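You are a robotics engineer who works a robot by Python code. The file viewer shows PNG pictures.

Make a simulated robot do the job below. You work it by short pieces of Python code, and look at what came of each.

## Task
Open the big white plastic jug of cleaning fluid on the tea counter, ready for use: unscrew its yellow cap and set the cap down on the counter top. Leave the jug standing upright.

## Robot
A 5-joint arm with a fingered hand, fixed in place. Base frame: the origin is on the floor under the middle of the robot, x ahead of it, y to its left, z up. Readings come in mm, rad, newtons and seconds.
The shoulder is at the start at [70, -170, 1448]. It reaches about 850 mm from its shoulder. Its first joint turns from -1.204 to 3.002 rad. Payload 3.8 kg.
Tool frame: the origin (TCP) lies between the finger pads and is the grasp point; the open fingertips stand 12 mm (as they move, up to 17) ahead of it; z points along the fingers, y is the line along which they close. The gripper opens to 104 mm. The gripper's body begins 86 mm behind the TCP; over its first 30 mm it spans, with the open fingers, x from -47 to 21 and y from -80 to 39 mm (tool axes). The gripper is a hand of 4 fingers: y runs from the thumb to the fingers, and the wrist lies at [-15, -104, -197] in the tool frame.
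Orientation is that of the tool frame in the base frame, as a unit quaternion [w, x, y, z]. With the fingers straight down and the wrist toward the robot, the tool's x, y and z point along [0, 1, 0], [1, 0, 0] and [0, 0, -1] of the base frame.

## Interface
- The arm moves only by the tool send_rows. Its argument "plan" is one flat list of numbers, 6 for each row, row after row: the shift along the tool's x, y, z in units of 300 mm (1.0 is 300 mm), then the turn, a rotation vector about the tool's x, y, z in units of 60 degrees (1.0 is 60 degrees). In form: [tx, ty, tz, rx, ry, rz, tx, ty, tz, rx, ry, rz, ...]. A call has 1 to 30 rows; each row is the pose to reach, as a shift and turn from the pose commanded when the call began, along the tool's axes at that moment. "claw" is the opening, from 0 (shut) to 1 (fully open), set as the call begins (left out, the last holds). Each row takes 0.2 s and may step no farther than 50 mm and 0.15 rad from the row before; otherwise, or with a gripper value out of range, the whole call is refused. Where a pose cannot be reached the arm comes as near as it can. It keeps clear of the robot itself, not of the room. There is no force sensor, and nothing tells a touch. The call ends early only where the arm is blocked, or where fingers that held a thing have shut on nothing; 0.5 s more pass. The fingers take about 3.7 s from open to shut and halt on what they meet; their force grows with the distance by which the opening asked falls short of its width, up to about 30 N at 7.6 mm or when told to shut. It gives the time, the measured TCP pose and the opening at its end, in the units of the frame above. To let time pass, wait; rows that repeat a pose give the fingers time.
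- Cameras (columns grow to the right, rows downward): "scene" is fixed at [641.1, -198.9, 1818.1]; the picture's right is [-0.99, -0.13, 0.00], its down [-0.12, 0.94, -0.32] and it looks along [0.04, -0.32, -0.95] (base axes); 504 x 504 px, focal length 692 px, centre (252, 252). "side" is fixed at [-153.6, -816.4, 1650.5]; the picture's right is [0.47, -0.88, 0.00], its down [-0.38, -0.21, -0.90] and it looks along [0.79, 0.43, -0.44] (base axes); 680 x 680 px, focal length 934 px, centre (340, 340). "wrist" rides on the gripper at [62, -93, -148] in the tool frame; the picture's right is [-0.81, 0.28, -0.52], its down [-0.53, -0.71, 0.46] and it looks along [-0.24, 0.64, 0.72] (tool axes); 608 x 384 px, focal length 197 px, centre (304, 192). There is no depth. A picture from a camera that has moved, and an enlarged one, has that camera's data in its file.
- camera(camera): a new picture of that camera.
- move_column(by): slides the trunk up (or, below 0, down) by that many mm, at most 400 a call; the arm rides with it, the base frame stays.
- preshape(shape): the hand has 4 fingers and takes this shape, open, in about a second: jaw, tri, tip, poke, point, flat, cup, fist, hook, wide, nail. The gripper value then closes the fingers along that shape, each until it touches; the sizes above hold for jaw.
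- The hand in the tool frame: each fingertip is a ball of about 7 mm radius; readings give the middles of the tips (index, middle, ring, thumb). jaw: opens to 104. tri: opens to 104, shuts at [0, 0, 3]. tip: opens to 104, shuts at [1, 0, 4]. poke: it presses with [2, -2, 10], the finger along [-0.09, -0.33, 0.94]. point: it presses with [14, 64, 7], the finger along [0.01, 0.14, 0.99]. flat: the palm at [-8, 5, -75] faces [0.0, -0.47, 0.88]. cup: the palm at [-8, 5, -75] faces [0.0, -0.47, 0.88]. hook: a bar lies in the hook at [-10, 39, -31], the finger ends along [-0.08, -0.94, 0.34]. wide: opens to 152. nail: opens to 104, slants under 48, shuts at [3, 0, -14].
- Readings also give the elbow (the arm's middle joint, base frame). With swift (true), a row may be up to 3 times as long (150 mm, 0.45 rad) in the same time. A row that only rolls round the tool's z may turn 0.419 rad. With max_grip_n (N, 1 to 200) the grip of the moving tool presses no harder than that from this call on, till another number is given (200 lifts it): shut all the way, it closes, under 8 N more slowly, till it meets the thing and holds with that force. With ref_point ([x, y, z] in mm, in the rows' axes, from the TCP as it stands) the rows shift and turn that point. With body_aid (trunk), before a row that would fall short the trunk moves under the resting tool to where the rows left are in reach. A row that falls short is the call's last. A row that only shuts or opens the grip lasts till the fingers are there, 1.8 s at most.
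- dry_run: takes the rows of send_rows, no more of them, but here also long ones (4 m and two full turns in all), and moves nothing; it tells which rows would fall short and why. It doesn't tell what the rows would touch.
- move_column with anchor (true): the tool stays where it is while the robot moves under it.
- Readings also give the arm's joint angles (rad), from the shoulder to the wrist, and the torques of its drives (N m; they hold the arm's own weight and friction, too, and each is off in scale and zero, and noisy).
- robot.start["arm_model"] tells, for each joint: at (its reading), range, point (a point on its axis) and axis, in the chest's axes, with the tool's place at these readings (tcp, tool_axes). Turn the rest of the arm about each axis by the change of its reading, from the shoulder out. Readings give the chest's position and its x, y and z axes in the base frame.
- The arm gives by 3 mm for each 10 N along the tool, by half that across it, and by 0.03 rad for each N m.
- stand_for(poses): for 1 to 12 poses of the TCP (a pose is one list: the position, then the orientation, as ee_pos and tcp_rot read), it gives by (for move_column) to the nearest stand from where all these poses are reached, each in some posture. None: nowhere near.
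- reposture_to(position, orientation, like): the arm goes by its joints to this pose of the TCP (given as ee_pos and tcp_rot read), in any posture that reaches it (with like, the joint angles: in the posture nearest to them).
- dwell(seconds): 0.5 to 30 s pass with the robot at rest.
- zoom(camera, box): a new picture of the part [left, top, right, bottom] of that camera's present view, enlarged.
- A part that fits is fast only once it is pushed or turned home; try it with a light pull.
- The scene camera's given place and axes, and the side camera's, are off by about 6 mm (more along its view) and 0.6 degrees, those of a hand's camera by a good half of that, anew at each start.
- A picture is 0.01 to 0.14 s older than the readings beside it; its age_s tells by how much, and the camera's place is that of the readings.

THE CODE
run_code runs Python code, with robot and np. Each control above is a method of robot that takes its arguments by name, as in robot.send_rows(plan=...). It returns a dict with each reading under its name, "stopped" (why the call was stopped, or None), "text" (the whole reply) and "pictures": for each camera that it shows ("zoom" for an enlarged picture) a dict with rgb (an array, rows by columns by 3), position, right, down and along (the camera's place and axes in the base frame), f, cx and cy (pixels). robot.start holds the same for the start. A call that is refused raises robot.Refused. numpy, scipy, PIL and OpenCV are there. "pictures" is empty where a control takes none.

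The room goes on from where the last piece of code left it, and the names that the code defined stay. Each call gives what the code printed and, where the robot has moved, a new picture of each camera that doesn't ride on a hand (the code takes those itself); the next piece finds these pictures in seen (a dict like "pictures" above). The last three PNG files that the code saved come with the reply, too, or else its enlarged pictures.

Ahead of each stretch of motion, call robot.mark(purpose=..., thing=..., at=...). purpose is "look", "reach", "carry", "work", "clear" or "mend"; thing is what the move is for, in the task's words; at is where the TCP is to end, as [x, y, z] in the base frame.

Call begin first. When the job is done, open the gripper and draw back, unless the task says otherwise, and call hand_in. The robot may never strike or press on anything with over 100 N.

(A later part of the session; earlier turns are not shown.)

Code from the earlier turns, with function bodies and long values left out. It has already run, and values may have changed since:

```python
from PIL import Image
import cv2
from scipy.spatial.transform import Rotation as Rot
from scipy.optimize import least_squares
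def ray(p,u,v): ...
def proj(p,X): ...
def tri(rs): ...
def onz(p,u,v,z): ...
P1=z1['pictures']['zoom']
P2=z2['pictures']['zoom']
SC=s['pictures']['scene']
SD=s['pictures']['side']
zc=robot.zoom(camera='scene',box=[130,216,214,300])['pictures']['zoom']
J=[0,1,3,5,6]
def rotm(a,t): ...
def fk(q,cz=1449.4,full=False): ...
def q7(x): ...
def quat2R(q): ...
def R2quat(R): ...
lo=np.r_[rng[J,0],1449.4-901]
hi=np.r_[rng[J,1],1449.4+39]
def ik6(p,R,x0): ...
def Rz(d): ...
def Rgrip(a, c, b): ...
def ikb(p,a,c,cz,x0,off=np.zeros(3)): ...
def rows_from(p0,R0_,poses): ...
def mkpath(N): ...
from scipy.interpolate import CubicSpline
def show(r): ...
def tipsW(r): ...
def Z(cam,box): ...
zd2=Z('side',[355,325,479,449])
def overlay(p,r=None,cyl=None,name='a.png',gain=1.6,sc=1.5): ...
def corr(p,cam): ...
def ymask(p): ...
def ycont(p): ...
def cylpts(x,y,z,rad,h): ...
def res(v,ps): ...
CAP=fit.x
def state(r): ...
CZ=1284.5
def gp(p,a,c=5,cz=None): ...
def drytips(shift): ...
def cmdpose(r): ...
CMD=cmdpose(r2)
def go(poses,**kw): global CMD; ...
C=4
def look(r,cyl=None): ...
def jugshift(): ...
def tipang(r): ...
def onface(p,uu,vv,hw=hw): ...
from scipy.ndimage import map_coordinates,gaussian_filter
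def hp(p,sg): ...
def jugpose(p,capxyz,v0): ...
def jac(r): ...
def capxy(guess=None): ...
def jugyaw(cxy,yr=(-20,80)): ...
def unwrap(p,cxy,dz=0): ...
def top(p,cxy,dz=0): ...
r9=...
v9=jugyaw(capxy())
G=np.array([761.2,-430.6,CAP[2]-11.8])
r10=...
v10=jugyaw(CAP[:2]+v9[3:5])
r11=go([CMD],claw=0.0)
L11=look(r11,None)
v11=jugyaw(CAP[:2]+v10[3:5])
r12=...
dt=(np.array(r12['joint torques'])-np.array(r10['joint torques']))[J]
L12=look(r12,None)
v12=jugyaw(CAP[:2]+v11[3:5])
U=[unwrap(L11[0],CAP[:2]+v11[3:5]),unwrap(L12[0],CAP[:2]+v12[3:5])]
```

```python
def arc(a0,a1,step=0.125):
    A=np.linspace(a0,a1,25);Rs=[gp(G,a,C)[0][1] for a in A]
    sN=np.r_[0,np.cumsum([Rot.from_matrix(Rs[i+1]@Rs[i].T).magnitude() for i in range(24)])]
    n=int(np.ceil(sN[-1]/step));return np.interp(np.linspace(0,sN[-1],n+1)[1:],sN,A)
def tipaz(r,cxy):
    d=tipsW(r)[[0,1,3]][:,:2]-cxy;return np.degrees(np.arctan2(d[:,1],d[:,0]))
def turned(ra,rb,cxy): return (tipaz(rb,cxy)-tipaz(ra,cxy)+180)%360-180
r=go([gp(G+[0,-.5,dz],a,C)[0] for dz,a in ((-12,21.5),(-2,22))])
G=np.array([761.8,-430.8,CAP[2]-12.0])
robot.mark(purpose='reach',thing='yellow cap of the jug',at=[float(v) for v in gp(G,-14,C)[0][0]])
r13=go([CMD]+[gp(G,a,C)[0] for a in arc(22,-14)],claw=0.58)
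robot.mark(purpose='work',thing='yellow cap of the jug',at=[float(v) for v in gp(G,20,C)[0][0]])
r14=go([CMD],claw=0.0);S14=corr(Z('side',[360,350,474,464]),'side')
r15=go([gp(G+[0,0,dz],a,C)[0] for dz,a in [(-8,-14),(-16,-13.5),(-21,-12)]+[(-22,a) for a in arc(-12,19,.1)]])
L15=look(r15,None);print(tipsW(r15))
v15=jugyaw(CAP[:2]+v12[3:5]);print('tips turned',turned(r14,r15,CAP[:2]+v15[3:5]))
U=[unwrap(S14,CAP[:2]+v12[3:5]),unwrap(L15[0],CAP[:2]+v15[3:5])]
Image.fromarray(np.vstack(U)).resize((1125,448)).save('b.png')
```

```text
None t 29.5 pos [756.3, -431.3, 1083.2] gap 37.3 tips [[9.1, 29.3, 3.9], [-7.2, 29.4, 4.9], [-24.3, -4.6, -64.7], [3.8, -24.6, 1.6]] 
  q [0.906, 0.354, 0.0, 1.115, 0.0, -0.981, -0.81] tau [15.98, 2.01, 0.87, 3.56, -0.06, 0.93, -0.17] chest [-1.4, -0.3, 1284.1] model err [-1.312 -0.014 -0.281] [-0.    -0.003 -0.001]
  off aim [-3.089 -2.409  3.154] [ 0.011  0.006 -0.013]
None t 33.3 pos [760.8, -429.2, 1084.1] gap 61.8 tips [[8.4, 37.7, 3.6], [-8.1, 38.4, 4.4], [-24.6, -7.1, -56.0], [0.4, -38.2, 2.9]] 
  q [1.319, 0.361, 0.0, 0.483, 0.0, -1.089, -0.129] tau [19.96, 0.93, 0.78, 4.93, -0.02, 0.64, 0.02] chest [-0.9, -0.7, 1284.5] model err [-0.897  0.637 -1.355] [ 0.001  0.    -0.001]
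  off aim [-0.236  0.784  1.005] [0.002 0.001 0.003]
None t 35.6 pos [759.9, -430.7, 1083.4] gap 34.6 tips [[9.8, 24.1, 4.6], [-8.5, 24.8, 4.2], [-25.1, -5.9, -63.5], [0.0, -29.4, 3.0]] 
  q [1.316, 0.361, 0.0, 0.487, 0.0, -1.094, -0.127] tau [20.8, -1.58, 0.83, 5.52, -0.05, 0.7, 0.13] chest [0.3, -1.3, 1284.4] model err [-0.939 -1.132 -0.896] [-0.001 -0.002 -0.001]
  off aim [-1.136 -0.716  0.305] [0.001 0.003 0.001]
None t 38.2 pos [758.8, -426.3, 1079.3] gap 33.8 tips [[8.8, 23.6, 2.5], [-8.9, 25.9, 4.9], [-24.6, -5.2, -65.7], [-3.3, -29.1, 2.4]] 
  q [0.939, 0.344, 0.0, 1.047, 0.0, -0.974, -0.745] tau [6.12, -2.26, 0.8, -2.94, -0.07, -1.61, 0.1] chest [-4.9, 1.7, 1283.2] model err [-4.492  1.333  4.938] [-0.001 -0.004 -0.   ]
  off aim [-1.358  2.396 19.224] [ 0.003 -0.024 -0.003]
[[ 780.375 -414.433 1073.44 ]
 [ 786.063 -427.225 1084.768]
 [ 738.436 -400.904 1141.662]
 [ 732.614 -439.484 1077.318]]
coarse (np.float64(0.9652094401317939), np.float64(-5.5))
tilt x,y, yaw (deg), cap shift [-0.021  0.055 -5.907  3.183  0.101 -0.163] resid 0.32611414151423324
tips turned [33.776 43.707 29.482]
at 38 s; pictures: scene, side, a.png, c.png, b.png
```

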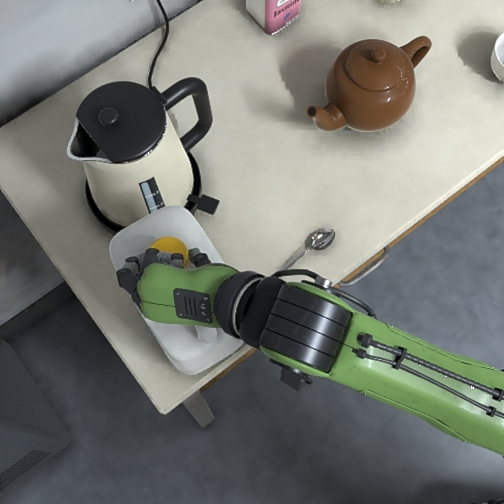

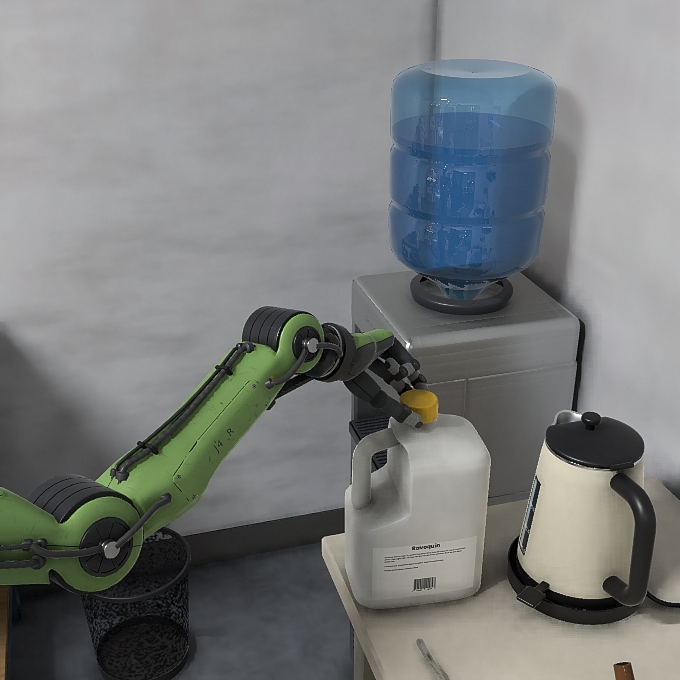

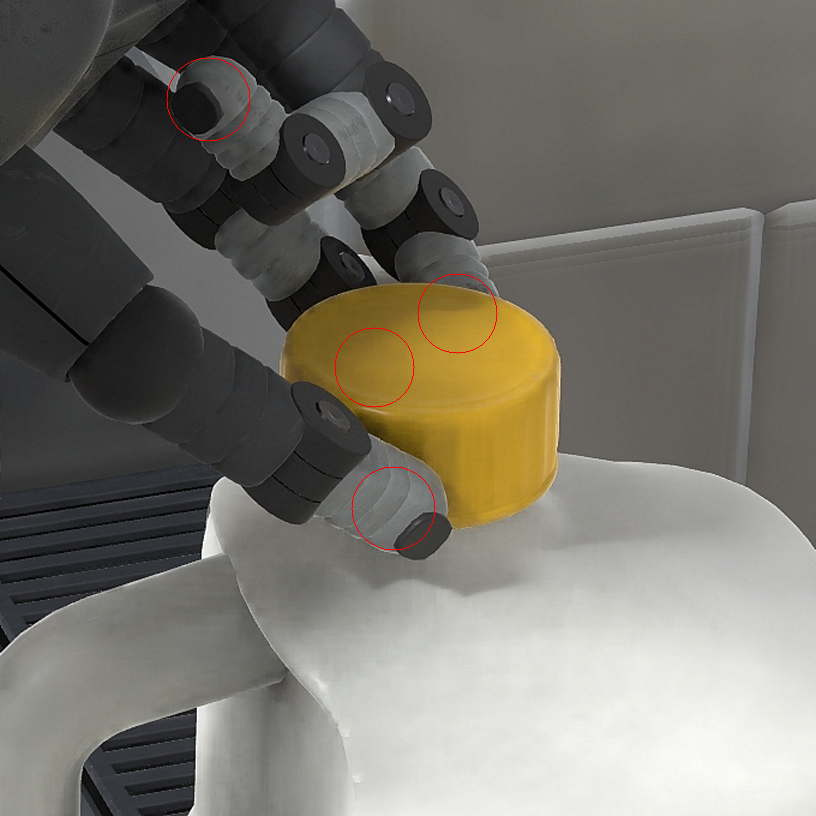

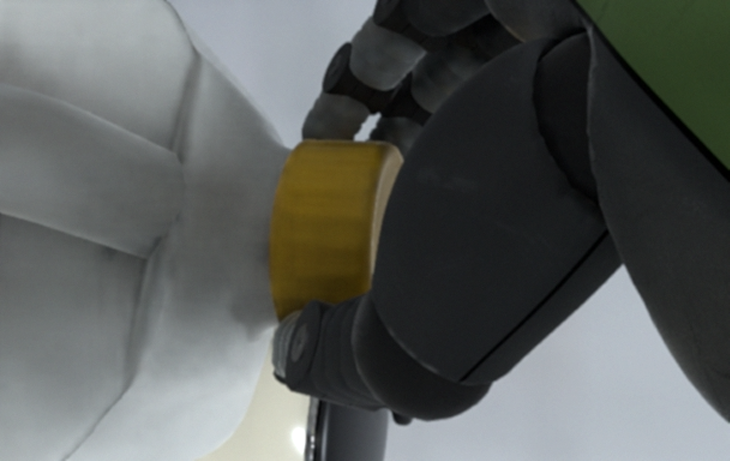

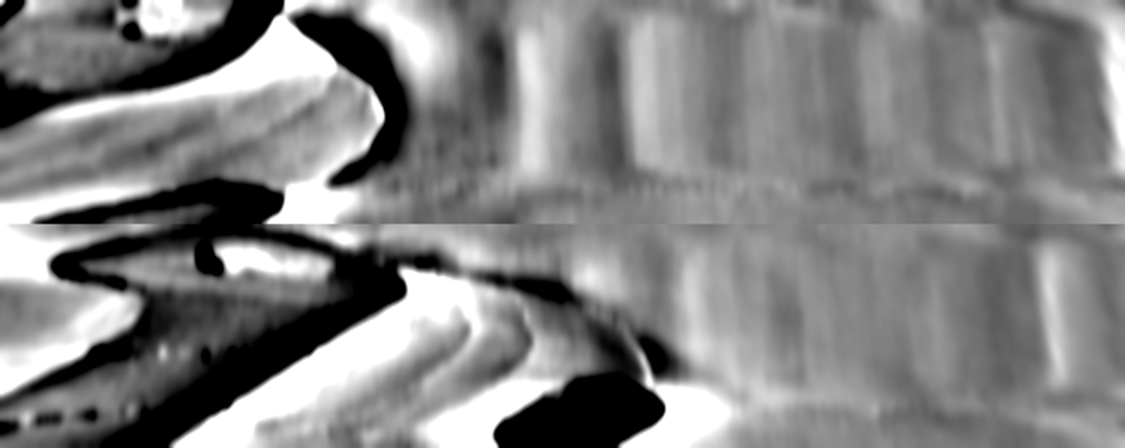

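```python
r=go([gp(G+[0,0,dz],a,C)[0] for dz,a in ((-11,19.5),(-2,20))])
A_NOW=20;VJ=v15;TOT=45.
def capedges(p,cxy):
    # heights of the cap's near lower edge and far upper edge, from the side camera
    h=cv2.cvtColor(p['rgb'],cv2.COLOR_RGB2HSV)[...,1].astype(float);out=[]
    for azs,z0,sg,rad in (((215,222,229,236,243,250),CAP[2]-23,1,23.5),((-15,0,15,30,45,60),CAP[2],-1,22)):
        e=[]
        for az in np.radians(azs):
            zs=z0+sg*np.arange(9,-12,-.05);q=proj(p,np.c_[zs*0+cxy[0]+rad*np.cos(az),zs*0+cxy[1]+rad*np.sin(az),zs])
            g=map_coordinates(h,[q[:,1]-.5,q[:,0]-.5],order=1);e.append(zs[np.argmax(g<115)]-z0)
        out.append(np.round(e,2))
    return out
print('start',capedges(corr(zd2,'side'),CAP[:2]));print('45 deg',capedges(L15[0],CAP[:2]+v15[3:5]))
def stroke(a0=-60,a1=17,rise=0.,press=0.,grip=10):
    global A_NOW,VJ,TOT,LL,RA,RB
    Gs=np.array([761.3,-431.0,CAP[2]-12.3+rise])
    robot.mark(purpose='reach',thing='yellow cap of the jug',at=[float(v) for v in gp(Gs,a0,C)[0][0]])
    go([CMD]+[gp(Gs,a,C)[0] for a in arc(A_NOW,a0,.14)],claw=0.56)
    robot.mark(purpose='work',thing='yellow cap of the jug',at=[float(v) for v in gp(Gs,a1,C)[0][0]])
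    RA=go([CMD],claw=0.3,max_grip_n=grip);Sa=corr(Z('side',[360,350,474,464]),'side')
    A=arc(a0,a1,.12);dz=-press*np.minimum(1,np.minimum(np.arange(1,len(A)+1)/1.,np.arange(len(A))[::-1]/3.))
    RB=go([gp(Gs+[0,0,d],a,C)[0] for d,a in zip(dz,A)]);A_NOW=a1
    LL=look(RB,None);print(tipsW(RB))
    v0=VJ;VJ=jugyaw(CAP[:2]+v15[3:5]);t=turned(RA,RB,CAP[:2]+VJ[3:5]);TOT+=t@[.25,.25,.5]-(VJ[2]-v0[2]);print('tips turned',t,'total',TOT)
    print('edges',capedges(LL[0],CAP[:2]+VJ[3:5]))
    Image.fromarray(np.vstack([unwrap(Sa,CAP[:2]+v0[3:5]),unwrap(LL[0],CAP[:2]+VJ[3:5])])).resize((750,224)).save('b.png')
stroke(rise=0.5,press=4,grip=12)
```

```text
None t 39.0 pos [760.6, -426.8, 1080.5] gap 32.5 tips [[9.9, 22.7, 3.3], [-8.1, 25.1, 5.1], [-25.0, -3.1, -64.8], [-2.6, -29.5, 2.6]] 
  q [0.942, 0.342, 0.0, 1.066, 0.0, -1.0, -0.78] tau [19.4, 1.07, 0.83, 4.48, -0.08, 1.34, -0.13] chest [0.2, 0.3, 1283.6] model err [-1.104 -0.889 -0.49 ] [ 0.003  0.001 -0.   ]
  off aim [0.499 1.853 0.504] [ 0.012  0.006 -0.001]
start [array([0.5 , 0.55, 0.55, 0.55, 0.5 , 0.5 ]), array([-0.2 , -0.1 , -0.25, -0.3 , -0.3 , -0.3 ])]
45 deg [array([8.75, 0.95, 0.9 , 0.85, 0.85, 0.8 ]), array([ 0.1 , -0.05,  0.  , -0.05, -0.1 , -0.15])]
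None t 43.8 pos [760.1, -431.7, 1082.5] gap 58.7 tips [[8.8, 36.7, 3.4], [-9.4, 37.1, 4.1], [-25.2, -6.5, -55.8], [0.4, -37.0, 2.8]] 
  q [1.051, 0.408, 0.0, 0.92, 0.0, -1.192, 0.915] tau [19.62, 3.34, 1.01, 4.29, -0.06, 0.84, -0.07] chest [0.5, -0.2, 1283.9] model err [-0.403 -0.832 -1.314] [ 0.    -0.001  0.003]
  off aim [ 0.615 -0.711 -0.479] [0.001 0.002 0.006]
None t 44.9 pos [760.2, -431.8, 1082.4] gap 40.9 tips [[8.2, 27.0, 3.5], [-8.9, 27.6, 3.9], [-25.0, -7.0, -59.7], [0.6, -28.2, 3.4]] 
  q [1.051, 0.408, 0.0, 0.92, 0.0, -1.192, 0.915] tau [19.15, 3.18, 0.84, 4.68, -0.09, 0.8, 0.03] chest [0.6, -0.2, 1283.9] model err [-0.303 -0.932 -1.414] [ 0.    -0.001  0.003]
  off aim [ 0.715 -0.811 -0.579] [0.001 0.002 0.006]
None t 48.4 pos [758.9, -427.8, 1082.2] gap 39.3 tips [[8.9, 26.1, 3.4], [-7.6, 27.8, 4.2], [-24.8, -4.1, -66.1], [0.6, -28.1, 2.6]] 
  q [0.984, 0.344, 0.0, 1.019, 0.0, -1.049, -0.721] tau [20.33, 4.36, 0.76, 4.9, -0.03, 1.72, -0.22] chest [-0.3, 0.6, 1283.3] model err [-0.394  0.075  1.358] [-0.002 -0.004  0.001]
  off aim [-0.858  1.149 -0.186] [ 0.007  0.006 -0.003]
[[ 783.167 -416.109 1075.388]
 [ 787.753 -427.883 1086.164]
 [ 743.026 -404.349 1147.001]
 [ 732.592 -437.141 1078.032]]
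coarse (np.float64(0.9393137258978841), np.float64(-5.0))
tilt x,y, yaw (deg), cap shift [-0.005  0.044 -5.916  3.363 -0.71  -0.19 ] resid 0.32597755390474215
tips turned [78.695 83.008 72.222] total 121.54557624436377
edges [array([1.8 , 1.8 , 1.7 , 1.65, 1.7 , 1.65]), array([0.85, 0.8 , 0.85, 0.8 , 0.8 , 0.9 ])]
at 48 s; pictures: scene, side, a.png, c.png, b.png
```

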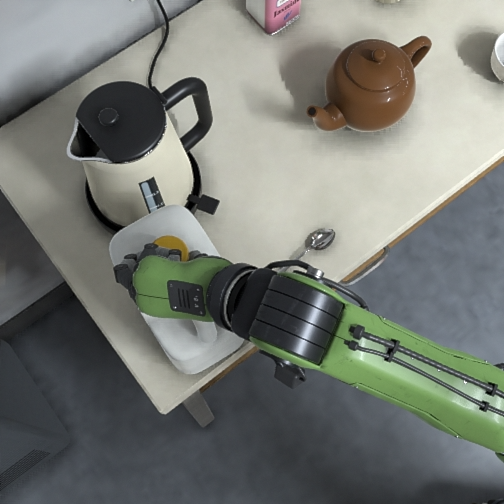

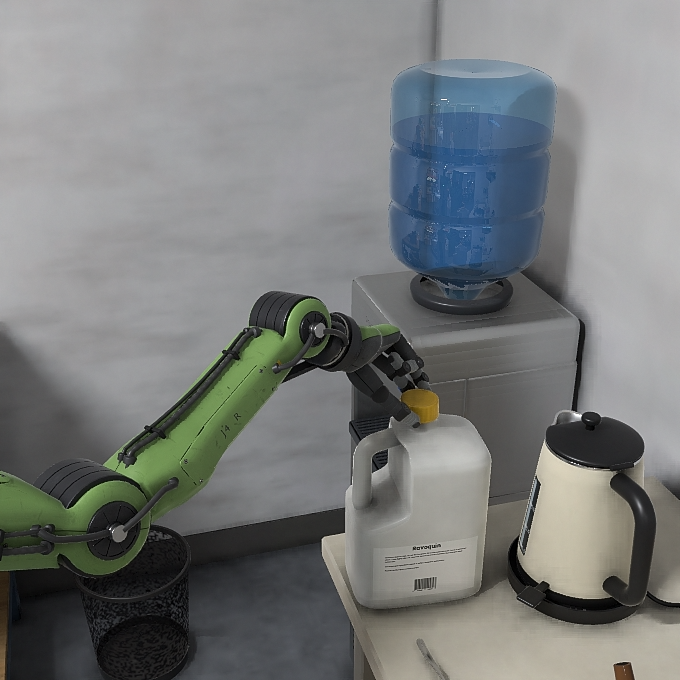

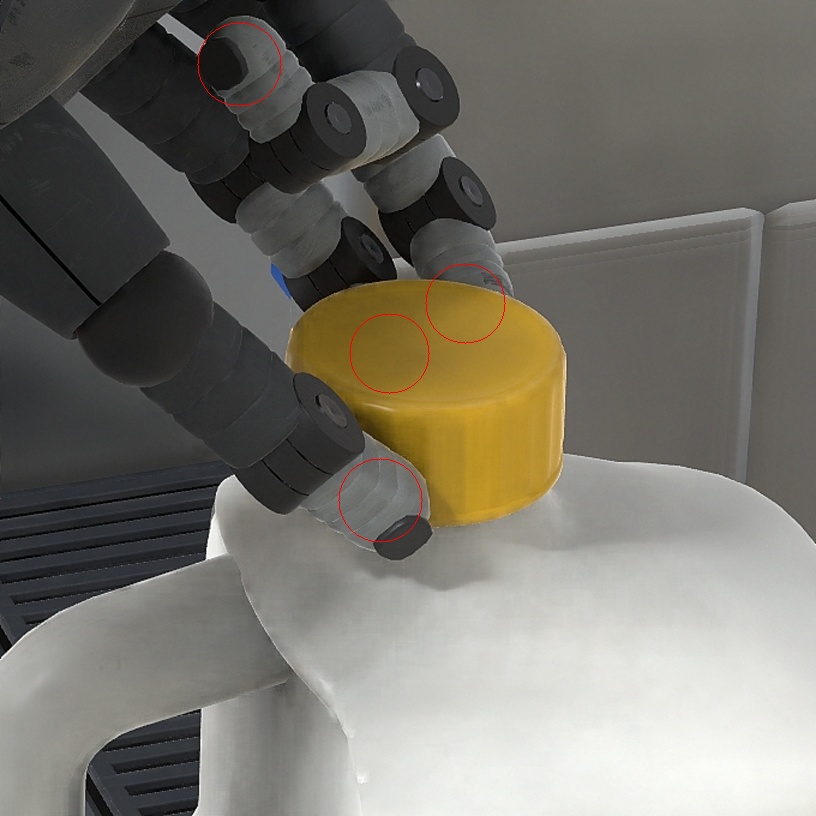

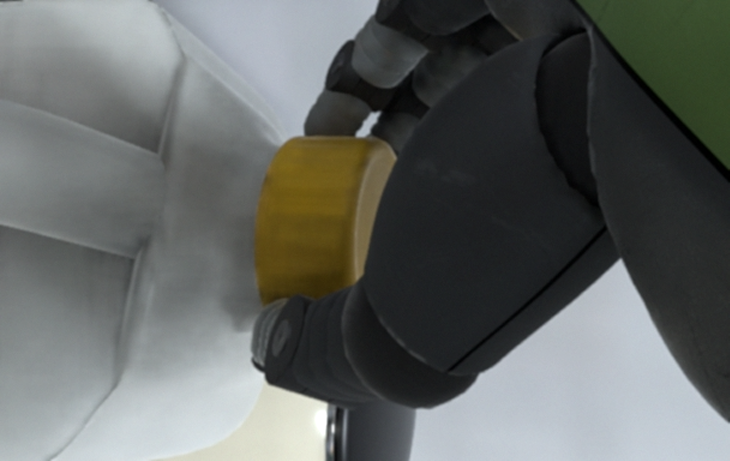

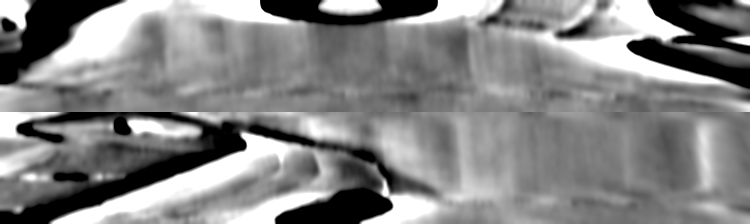

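```python
def stroke(a0=-60,a1=17,rise=0.,press=0.,grip=10):
    global A_NOW,VJ,TOT,LL,RA,RB,Gs
    Gs=np.r_[CAP[:2]+VJ[3:5],CAP[2]-12.3+rise]
    robot.mark(purpose='reach',thing='yellow cap of the jug',at=[float(v) for v in gp(Gs,a0,C)[0][0]])
    go([CMD]+[gp(Gs,a,C)[0] for a in arc(A_NOW,a0,.14)],claw=0.56)
    robot.mark(purpose='work',thing='yellow cap of the jug',at=[float(v) for v in gp(Gs,a1,C)[0][0]])
    RA=go([CMD],claw=0.3,max_grip_n=grip)
    A=arc(a0,a1,.12);dz=-press*np.minimum(1,np.arange(len(A))[::-1]/3.)
    RB=go([gp(Gs+[0,0,d],a,C)[0] for d,a in zip(dz,A)]);A_NOW=a1
    LL=[corr(Z('side',[360,350,474,464]),'side'),Z('wrist',[210,170,400,290])]
    overlay(LL[0],None,None,'a.png',1.4,1);overlay(LL[1],None,None,'c.png',1.4,1);print(tipsW(RB))
    v0=VJ;VJ=jugyaw(CAP[:2]+v0[3:5]);t=turned(RA,RB,CAP[:2]+VJ[3:5]);TOT+=t@[.25,.25,.5]-(VJ[2]-v0[2]);print('tips turned',t,'total',TOT)
    print('edges',capedges(LL[0],CAP[:2]+VJ[3:5]))
stroke(rise=1.2,press=3,grip=10)
```

```text
None t 52.6 pos [759.5, -431.1, 1083.4] gap 59.0 tips [[7.6, 35.8, 4.5], [-8.9, 37.3, 3.9], [-25.5, -6.9, -55.3], [0.0, -37.6, 3.0]] 
  q [1.047, 0.408, 0.0, 0.927, 0.0, -1.194, 0.918] tau [19.52, 2.53, 0.98, 4.35, -0.06, 0.78, -0.05] chest [1.4, -0.2, 1283.4] model err [-0.6   -0.69   0.168] [-0.001 -0.001  0.   ]
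  off aim [-0.036  0.802 -0.281] [ 0.001 -0.002  0.001]
None t 53.8 pos [759.7, -431.5, 1083.1] gap 41.1 tips [[9.4, 27.2, 3.5], [-7.3, 28.0, 4.1], [-24.4, -7.6, -60.9], [-0.3, -28.1, 2.9]] 
  q [1.049, 0.408, 0.0, 0.925, 0.0, -1.194, 0.915] tau [20.05, 3.2, 0.84, 4.7, -0.03, 0.76, 0.03] chest [1.6, -0.6, 1283.4] model err [-0.535 -0.964 -0.607] [ 0.002  0.001 -0.003]
  off aim [ 0.164  0.402 -0.581] [ 0.003  0.001 -0.   ]
None t 57.3 pos [759.0, -427.5, 1081.0] gap 40.6 tips [[8.8, 26.5, 2.5], [-8.4, 29.1, 5.2], [-25.4, -4.1, -65.8], [0.1, -29.1, 2.9]] 
  q [0.981, 0.344, 0.0, 1.025, 0.0, -1.047, -0.726] tau [19.72, 4.76, 0.78, 5.11, -0.07, 1.34, -0.15] chest [1.0, 0.2, 1283.3] model err [-0.421  0.202 -0.717] [-0.001  0.001 -0.   ]
  off aim [-0.804  2.359 -2.081] [0.004 0.009 0.   ]
[[ 783.394 -415.141 1074.824]
 [ 789.484 -428.301 1084.804]
 [ 743.368 -404.397 1145.912]
 [ 731.918 -437.785 1076.998]]
coarse (np.float64(0.9787698758921705), np.float64(-6.0))
tilt x,y, yaw (deg), cap shift [ 0.01   0.03  -5.919  3.281 -0.787 -0.141] resid 0.3166736562481817
tips turned [78.4   79.541 71.031] total 196.54877822811832
edges [array([2.75, 2.7 , 2.65, 2.65, 2.65, 2.6 ]), array([1.9 , 1.75, 1.8 , 1.75, 1.65, 1.6 ])]
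at 57 s; pictures: scene, side, a.png, c.png
```

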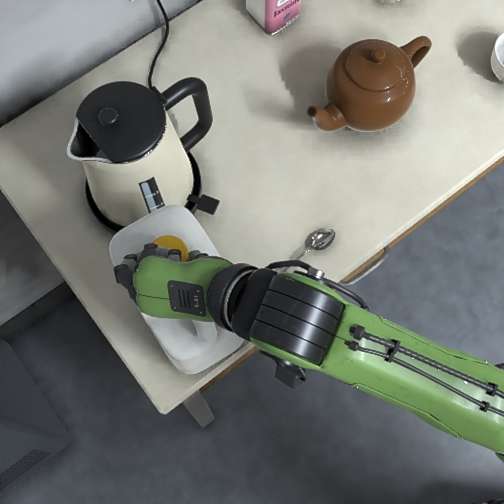

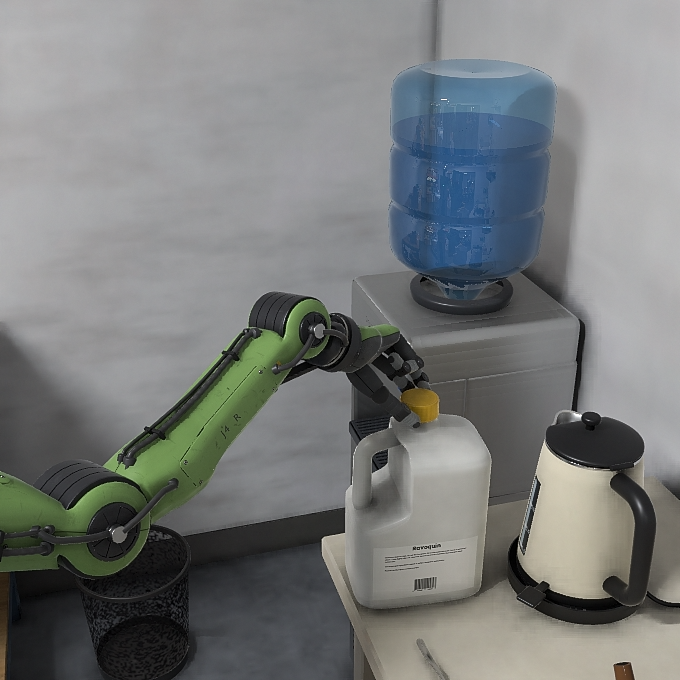

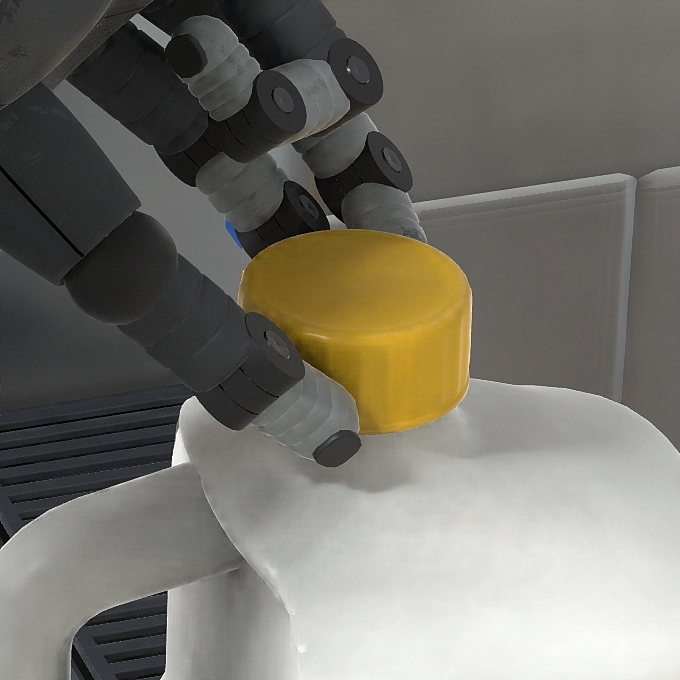

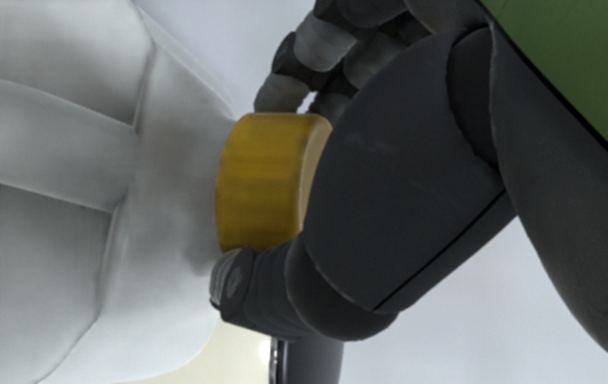

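```python
stroke(rise=2.3,press=2,grip=10)
```

```text
None t 61.3 pos [758.6, -433.5, 1085.2] gap 57.8 tips [[9.0, 35.1, 4.6], [-9.2, 36.4, 3.6], [-25.3, -6.8, -54.8], [-0.8, -37.7, 3.5]] 
  q [1.051, 0.41, 0.0, 0.927, 0.0, -1.196, 0.916] tau [19.41, 2.77, 0.92, 4.35, -0.03, 0.85, -0.04] chest [1.1, -0.6, 1283.4] model err [-1.468 -1.741 -0.699] [ 0.002 -0.002 -0.001]
  off aim [-0.854 -1.521  0.419] [ 0.002 -0.004 -0.001]
None t 62.4 pos [758.7, -433.1, 1084.8] gap 40.6 tips [[8.9, 26.3, 4.3], [-8.8, 27.2, 4.7], [-24.5, -6.9, -60.0], [0.2, -28.8, 3.0]] 
  q [1.051, 0.41, 0.0, 0.927, 0.0, -1.196, 0.915] tau [18.83, 3.49, 0.7, 4.36, -0.07, 0.72, -0.01] chest [1.3, -0.5, 1283.4] model err [-1.339 -1.336 -1.074] [0.001 0.002 0.002]
  off aim [-0.754 -1.121  0.019] [0.    0.    0.003]
None t 65.8 pos [758.8, -427.1, 1085.2] gap 38.2 tips [[9.8, 25.9, 3.9], [-7.8, 28.6, 3.9], [-25.0, -4.5, -65.9], [-1.3, -28.9, 3.6]] 
  q [0.984, 0.344, 0.0, 1.025, 0.0, -1.047, -0.731] tau [18.35, 5.65, 1.02, 4.37, -0.06, 1.07, -0.15] chest [-0.4, 1.0, 1284.6] model err [-1.207  0.773  0.031] [ 0.    -0.001 -0.001]
  off aim [-0.921  2.835  1.02 ] [0.002 0.006 0.003]
[[ 782.785 -415.076 1077.312]
 [ 788.375 -426.707 1089.581]
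 [ 742.474 -403.617 1149.776]
 [ 732.356 -438.838 1081.626]]
coarse (np.float64(0.9849896810105098), np.float64(-6.0))
tilt x,y, yaw (deg), cap shift [ 0.004  0.018 -5.935  3.205 -0.808 -0.093] resid 0.31653078856164335
tips turned [82.419 88.048 70.784] total 274.5735325833655
edges [array([6.25, 6.45, 6.65, 6.85, 7.  , 7.1 ]), array([4.95, 4.7 , 4.4 , 3.95, 3.5 , 3.5 ])]
at 66 s; pictures: scene, side, a.png, c.png
```

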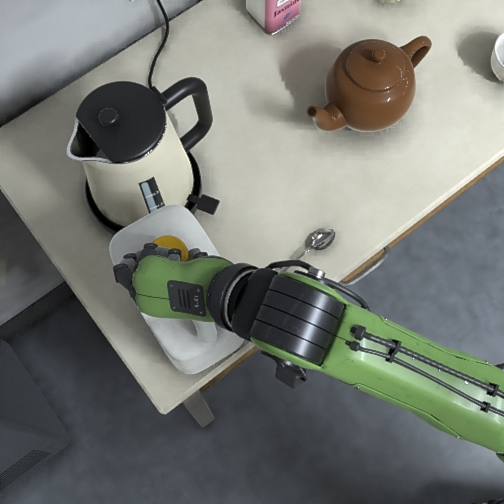

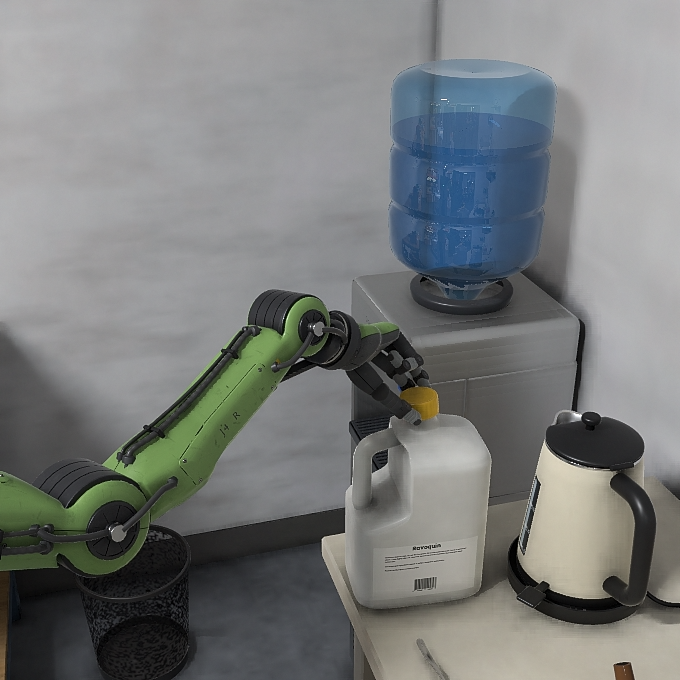

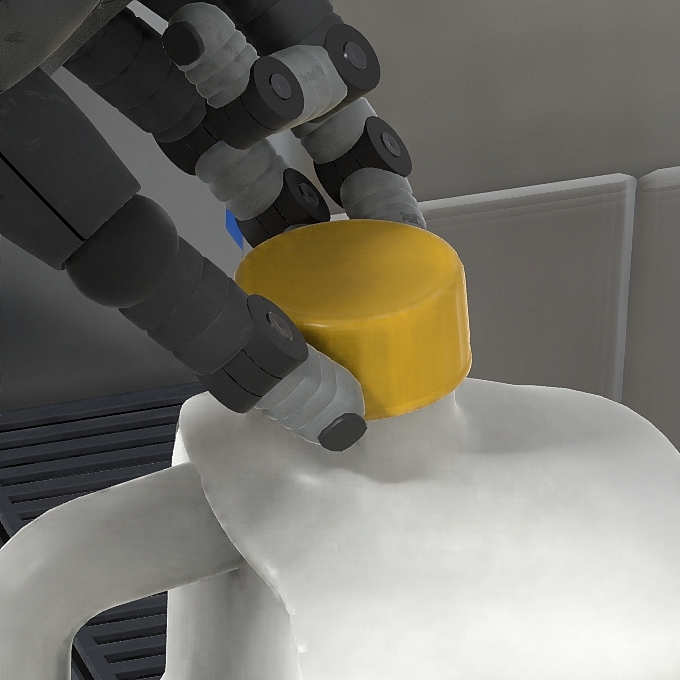

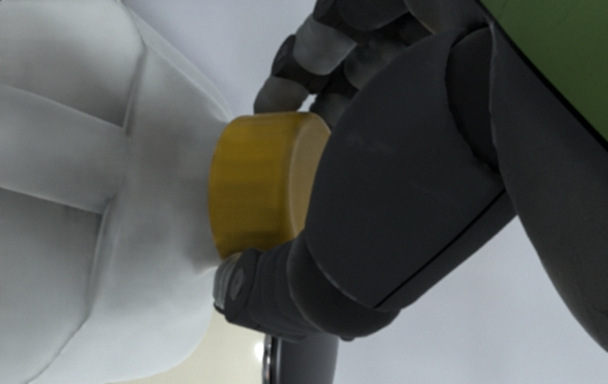

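```python
robot.mark(purpose='carry',thing='yellow cap of the jug',at=[float(v) for v in gp(Gs+[0,2,12],13,C)[0][0]])
r20=go([gp(Gs+[0,dy,dz],a,C)[0] for dy,dz,a in ((1.5,2,15),(2,5,13.5),(2,9,13),(2,13,13))])
L20=look(r20,None);print(tipsW(r20));VJ=jugyaw(CAP[:2]+VJ[3:5])
```

```text
None t 67.1 pos [760.1, -426.5, 1095.3] gap 39.6 tips [[9.8, 25.9, 3.9], [-8.5, 27.5, 4.6], [-25.0, -4.5, -65.9], [-0.7, -29.2, 3.3]] 
  q [1.061, 0.344, 0.0, 0.949, 0.0, -1.105, -0.658] tau [20.18, 2.79, 1.22, 5.36, -0.06, 1.28, 0.0] chest [-0.2, -0.8, 1282.9] model err [-0.288  1.93   0.83 ] [0.001 0.001 0.   ]
  off aim [ 0.188  1.592 -2.107] [0.001 0.006 0.002]
[[ 784.63  -415.305 1087.883]
 [ 788.891 -429.584 1098.649]
 [ 746.817 -408.301 1162.236]
 [ 732.44  -435.589 1091.258]]
coarse (np.float64(0.9885688598087061), np.float64(-6.0))
tilt x,y, yaw (deg), cap shift [ 0.     0.015 -5.942  3.153 -0.823 -0.047] resid 0.3161597095878157
at 67 s; pictures: scene, side, a.png, b.png, c.png
```

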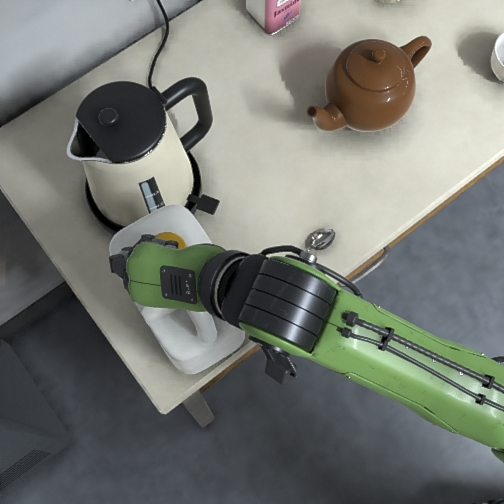

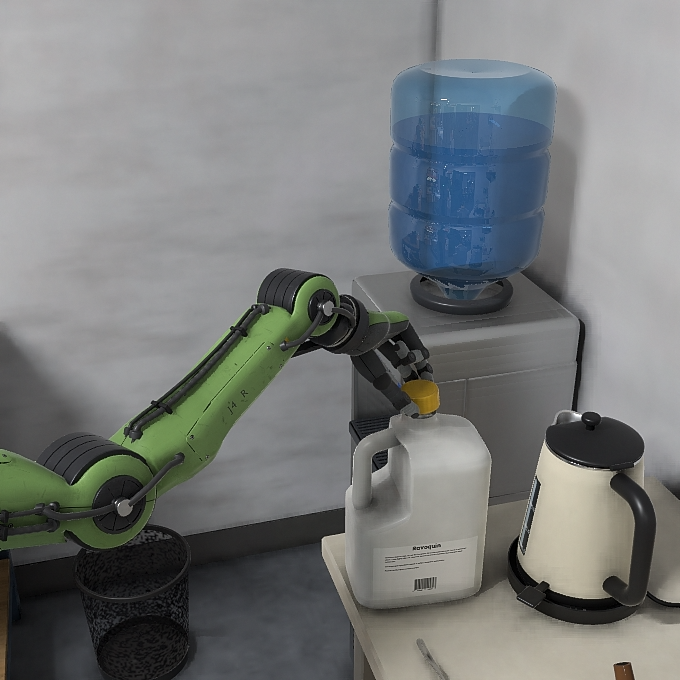

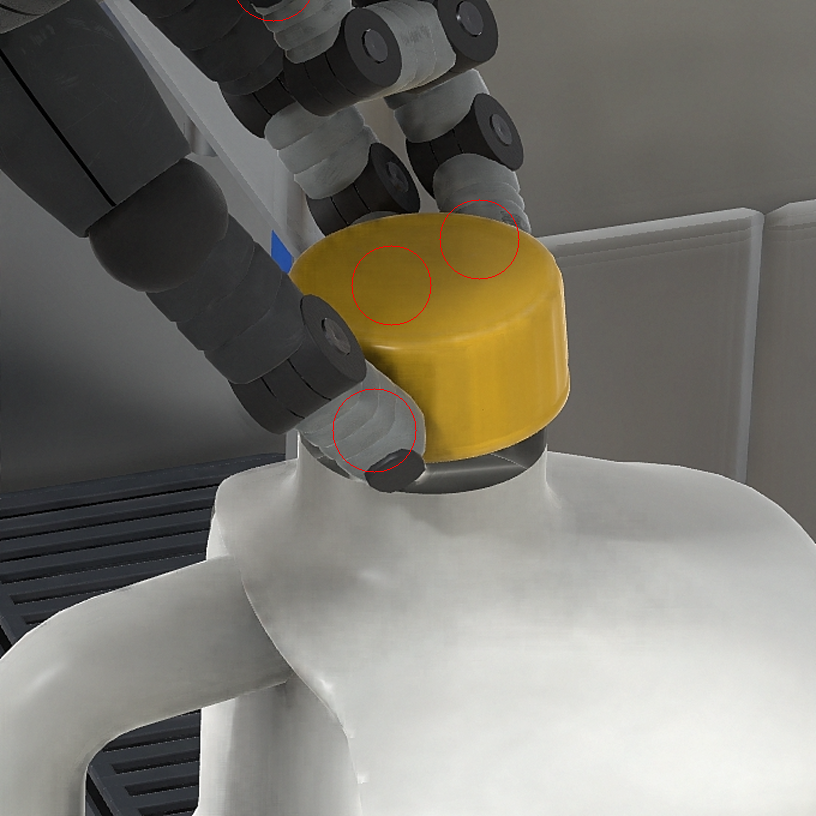

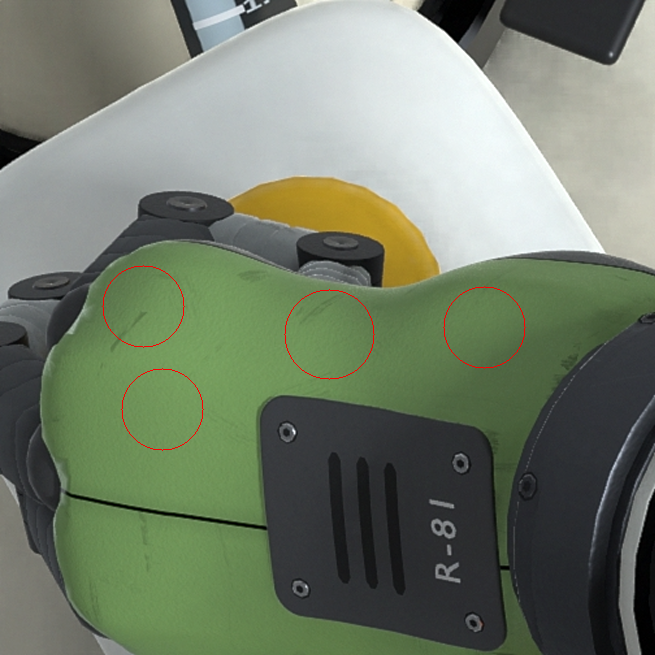

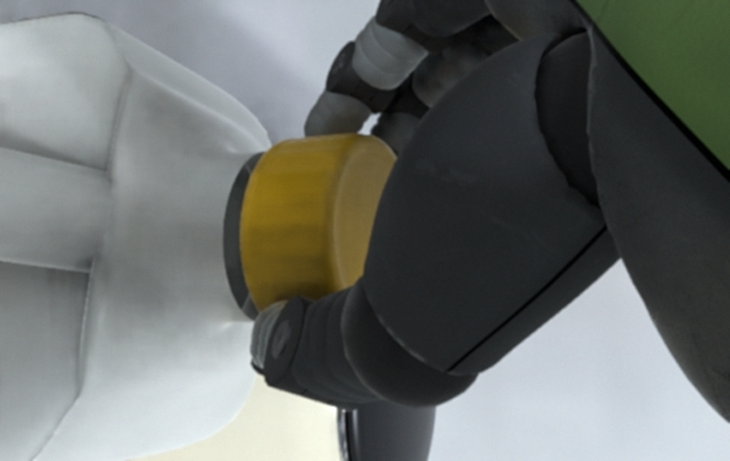

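```python
def tcyl(v):
    P=cylpts(0,0,11.5,23.4,23);return P@Rot.from_rotvec(np.radians([v[3],v[4],0])).as_matrix().T+v[:3]
def sup(p,c,P,angs):
    an=np.radians(angs);D=np.c_[np.cos(an),np.sin(an)];k=np.linalg.norm(P.mean(0)-p['position'])/p['f']
    return ((proj(p,P)@D.T).max(0)-(c@D.T).max(0))*k
ref=tcyl(np.r_[CAP[:2],CAP[2]-11.5,0,0])
aS=np.arange(-160,86,5.);aC=np.arange(-115,-19,5.)
bS=sup(corr(zd2,'side'),ycont(zd2),ref,aS);bC=sup(corr(zc,'scene'),ycont(zc),ref,aC)
cS,cC=ycont(L20[0]),ycont(L20[1])
ft=least_squares(lambda v:np.r_[sup(L20[0],cS,tcyl(v),aS)-bS,sup(L20[1],cC,tcyl(v),aC)-bC],[761,-431,1092,0,0]);print(ft.x,np.abs(ft.fun).max())
p,R=state(r20);cap_t=R.T@(ft.x[:3]-p);ax_t=R.T@Rot.from_rotvec(np.radians([ft.x[3],ft.x[4],0])).as_matrix()[:,2];print(cap_t,ax_t)
SCc=corr(SC,'scene')
print('corner',tri([ray(SCc,162,413),ray(P2,62,456)]),'spoon end',tri([ray(corr(P1,'scene'),435,240),ray(SD,419,640)]))
def ikcap(pc_,cz,x0,up=np.array([0,0,1.])):
    def f(x):
        P,R=fk(q7(x),cz);return np.r_[P+R@cap_t-pc_,200*(R@ax_t-up)]
    r=least_squares(f,x0,bounds=(lo[:5],hi[:5]));return r.x,np.linalg.norm(r.fun)
xn=np.array(r20['joint angles'])[J]
for tg in ((640,-600),(620,-630),(560,-650)):
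  print(tg,'pixel',proj(SCc,[*tg,816]),proj(SD,[*tg,816]))
  for cz in (1284,1200,1120,1040):
    x,e=ikcap(np.r_[tg,828.],cz,xn);P,R,JP=fk(q7(x),cz,True)
    print(' ',cz,x,round(e,1),'elbow',JP[2],'wrist',JP[3],'cam',P+R@np.array([62,-93,-148]),'knuckle',P+R@np.array([-20,65,-30]))
```

```text
[ 761.212 -431.679 1094.14    -4.436   -2.944] 0.43776391300137363
[-3.473 -0.166  4.162] [-0.543  0.031 -0.839]
corner (array([ 775.84 , -286.144,  818.926]), [np.float64(0.8307109416776454), np.float64(0.8307109416774671)]) spoon end (array([ 656.834, -489.384,  820.34 ]), [np.float64(0.3808917391307185), np.float64(0.38089173913085606)])
(640, -600) pixel [282.073 219.746] [500.48  684.797]
  1284 [ 0.925  0.528  0.178 -0.332 -0.394] 9.0 elbow [ 322.8   -340.636 1131.465] wrist [ 531.64  -483.875 1000.62 ] cam [ 550.372 -448.511  917.651] knuckle [ 697.741 -596.268  872.239]
  1200 [ 0.804  0.573  0.694 -0.794 -0.278] 0.0 elbow [ 296.79 -353.65 1023.72] wrist [ 550.18  -482.035  999.991] cam [ 570.911 -447.286  917.238] knuckle [ 703.734 -607.022  867.692]
  1120 [ 0.843  0.609  0.899 -1.049 -0.272] 0.0 elbow [ 298.449 -363.639  957.07 ] wrist [ 556.111 -477.746  999.991] cam [ 578.532 -444.063  917.238] knuckle [ 703.31  -610.158  867.692]
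  1040 [ 0.952  0.631  0.988 -1.232 -0.329] 0.0 elbow [ 311.127 -369.887  905.269] wrist [ 557.923 -476.522  999.991] cam [ 580.838 -443.173  917.238] knuckle [ 703.153 -611.091  867.692]
(620, -630) pixel [296.897 203.61 ] [519.774 706.447]
  1284 [ 0.908  0.569  0.177 -0.329 -0.356] 11.8 elbow [ 314.42  -352.598 1131.736] wrist [ 515.911 -505.874 1000.741] cam [ 536.957 -471.974  917.715] knuckle [ 676.006 -627.953  873.58 ]
  1200 [ 0.811  0.616  0.646 -0.776 -0.245] 0.0 elbow [ 292.059 -365.584 1030.72 ] wrist [ 537.906 -506.534  999.991] cam [ 560.817 -473.181  917.238] knuckle [ 683.155 -641.082  867.692]
  1120 [ 0.844  0.654  0.86  -1.038 -0.235] 0.0 elbow [ 291.771 -376.098  963.309] wrist [ 544.734 -502.257  999.991] cam [ 569.424 -470.198  917.238] knuckle [ 682.46  -644.497  867.692]
  1040 [ 0.952  0.679  0.952 -1.221 -0.296] 0.0 elbow [ 303.063 -382.785  911.04 ] wrist [ 546.638 -501.154  999.991] cam [ 571.799 -469.465  917.238] knuckle [ 682.238 -645.421  867.692]
(560, -650) pixel [336.16  196.481] [519.672 752.383]
  1284 [ 0.638  0.64   0.591 -0.602 -0.113] 0.0 elbow [ 256.711 -372.211 1082.991] wrist [ 484.211 -522.566  999.991] cam [ 508.771 -490.406  917.238] knuckle [ 622.518 -664.241  867.692]
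  1200 [ 0.608  0.702  0.918 -0.962 -0.024] 0.0 elbow [ 243.207 -388.691 1004.311] wrist [ 498.708 -514.994  999.991] cam [ 526.662 -485.734  917.238] knuckle [ 620.569 -671.041  867.692]
  1120 [ 0.685  0.745  1.062 -1.201 -0.033] 0.0 elbow [ 251.626 -399.772  945.808] wrist [ 508.427 -510.991  999.991] cam [ 538.383 -483.785  917.238] knuckle [ 618.926 -675.279  867.692]
  1040 [ 0.813  0.775  1.133 -1.376 -0.11 ] 0.0 elbow [ 267.259 -407.059  894.95 ] wrist [ 511.478 -509.896  999.991] cam [ 542.02  -483.352  917.238] knuckle [ 618.36  -676.561  867.692]
at 67 s; pictures: none, as the robot has not moved
```

```python
WP=np.array([ft.x[:3],(758,-435,1117),(725,-466,1134),(660,-530,1122),(600,-592,1058),(565,-628,960),(555,-640,858)],float)
sN=np.r_[0,np.cumsum(np.linalg.norm(np.diff(WP,axis=0),axis=1))];cs=CubicSpline(sN/sN[-1],WP)
tt=np.linspace(0,1,18)[1:];tt=0.35*tt+0.65*(3*tt**2-2*tt**3)
up0=state(r20)[1]@ax_t;x=xn;poses=[]
for t in tt:
    k=min(1,t/0.3);up=up0*(1-k)+k*np.array([0,0,1.]);up/=np.linalg.norm(up)
    x,e=ikcap(cs(t),CZ,x,up);assert e<.3;poses.append(fk(q7(x),CZ))
xh=x
PL=fk(q7(ikcap(np.array([555,-640,829.]),CZ,x)[0]),CZ)[0]
robot.mark(purpose='carry',thing='yellow cap of the jug',at=[float(v) for v in PL])
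r21=go(poses)
wz=Z('wrist',[170,150,430,330]);sz=corr(Z('scene',[250,110,430,290]),'scene');W21=robot.camera(camera='wrist')['pictures']['wrist']
overlay(Z('side',[360,350,474,464]),None,None,'a.png',1.3,1);overlay(Z('scene',[130,216,214,300]),None,None,'b.png',1.3,1.2);overlay(W21,None,None,'c.png',1.1,1.6)
```

```text
None t 70.8 pos [555.5, -635.4, 859.4] gap 39.8 tips [[8.3, 25.8, 4.2], [-8.9, 27.1, 4.1], [-25.0, -4.5, -65.9], [-0.7, -29.2, 3.3]] 
  q [0.553, 0.665, 0.0, 0.84, 0.0, -0.81, -0.033] tau [13.63, 8.9, 0.67, 4.06, -0.04, 0.62, -0.02] chest [0.2, -1.3, 1282.9] model err [-2.106 -0.242 -0.16 ] [0.    0.001 0.001]
  off aim [-1.341 -0.239 -0.213] [ 0.001  0.004 -0.   ]
at 71 s; pictures: scene, side, a.png, b.png, c.png
```

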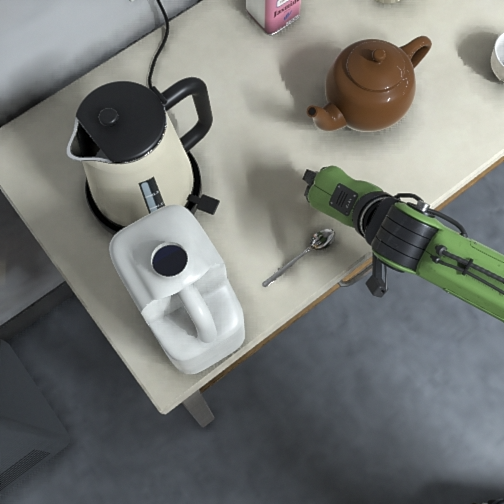

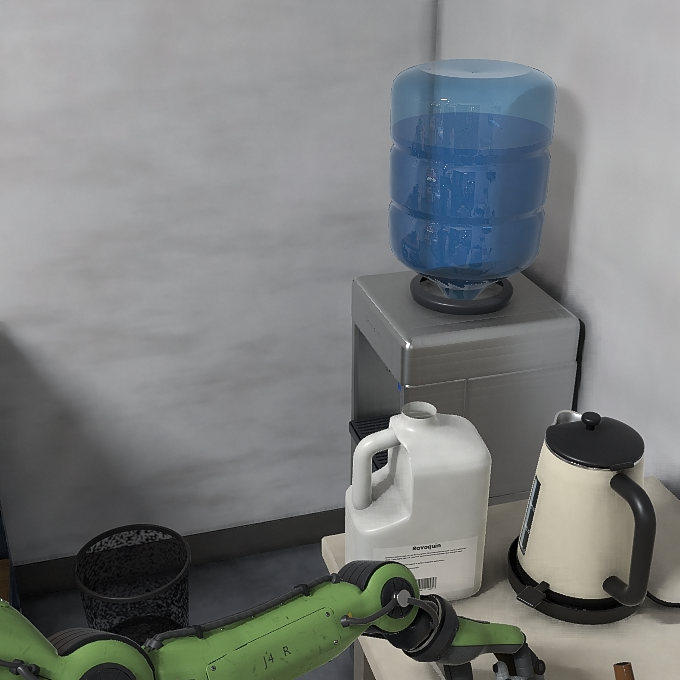

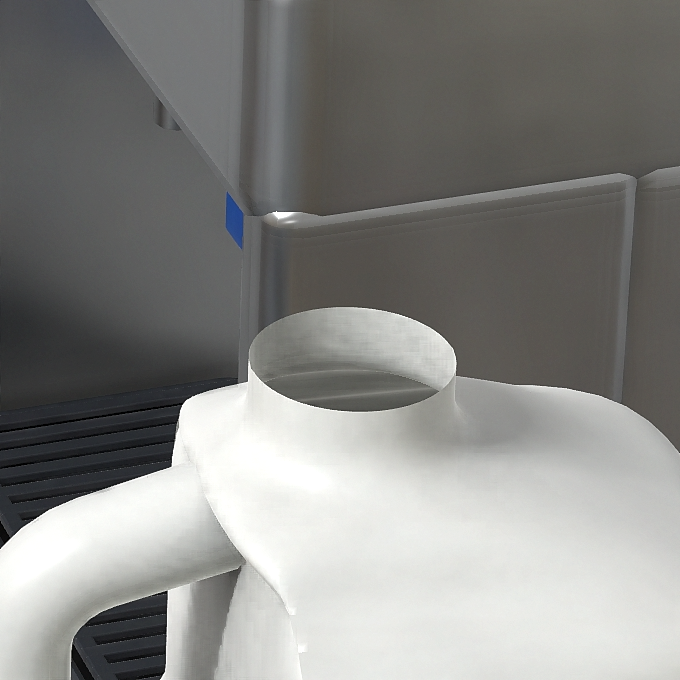

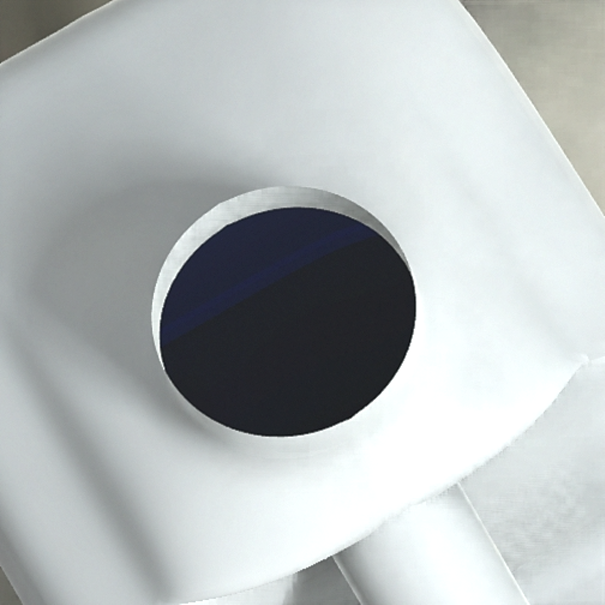

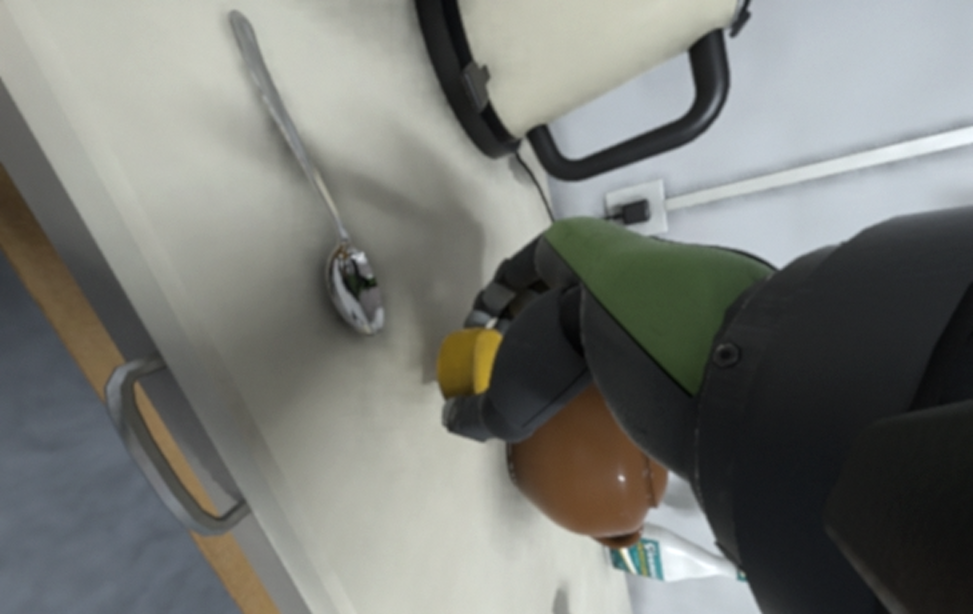

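```python
print('spoon end',tri([ray(corr(P1,'scene'),435,240),ray(W21,234/1.6,11/1.6)]))
x=xh;poses=[]
for z in (846,837,831,828):
    x,e=ikcap(np.array([555,-640,z],float),CZ,x);poses.append(fk(q7(x),CZ))
r22=go(poses);xl=x
dt=(np.array(r22['joint torques'])-np.array(r21['joint torques']))[J];print('Fz',dt/jac(r22)[:,2]);print(tipsW(r22))
overlay(Z('wrist',[200,165,400,291]),None,None,'c.png',1.3,1.4)
```

```text
spoon end (array([ 655.966, -485.005,  820.356]), [np.float64(4.637675760473245), np.float64(4.637675760473338)])
None t 72.1 pos [557.3, -635.1, 836.0] gap 40.4 tips [[8.2, 24.6, 3.8], [-10.1, 27.8, 3.7], [-25.0, -4.5, -65.9], [-0.1, -29.9, 2.0]] 
  q [0.565, 0.644, 0.0, 0.726, 0.0, -0.672, -0.059] tau [10.23, 6.23, 0.88, 1.46, -0.08, 0.06, 0.07] chest [-0.7, 1.1, 1284.1] model err [-2.074  0.405  2.121] [0.    0.001 0.001]
  off aim [ 0.666 -0.013  6.387] [-0.    -0.01  -0.003]
Fz [-6.958 -6.782 -7.676 -5.461 -8.235]
[[ 582.511 -637.87   829.398]
 [ 580.611 -653.346  839.499]
 [ 554.609 -618.981  904.71 ]
 [ 528.493 -627.358  833.132]]
at 72 s; pictures: scene, side, c.png
```

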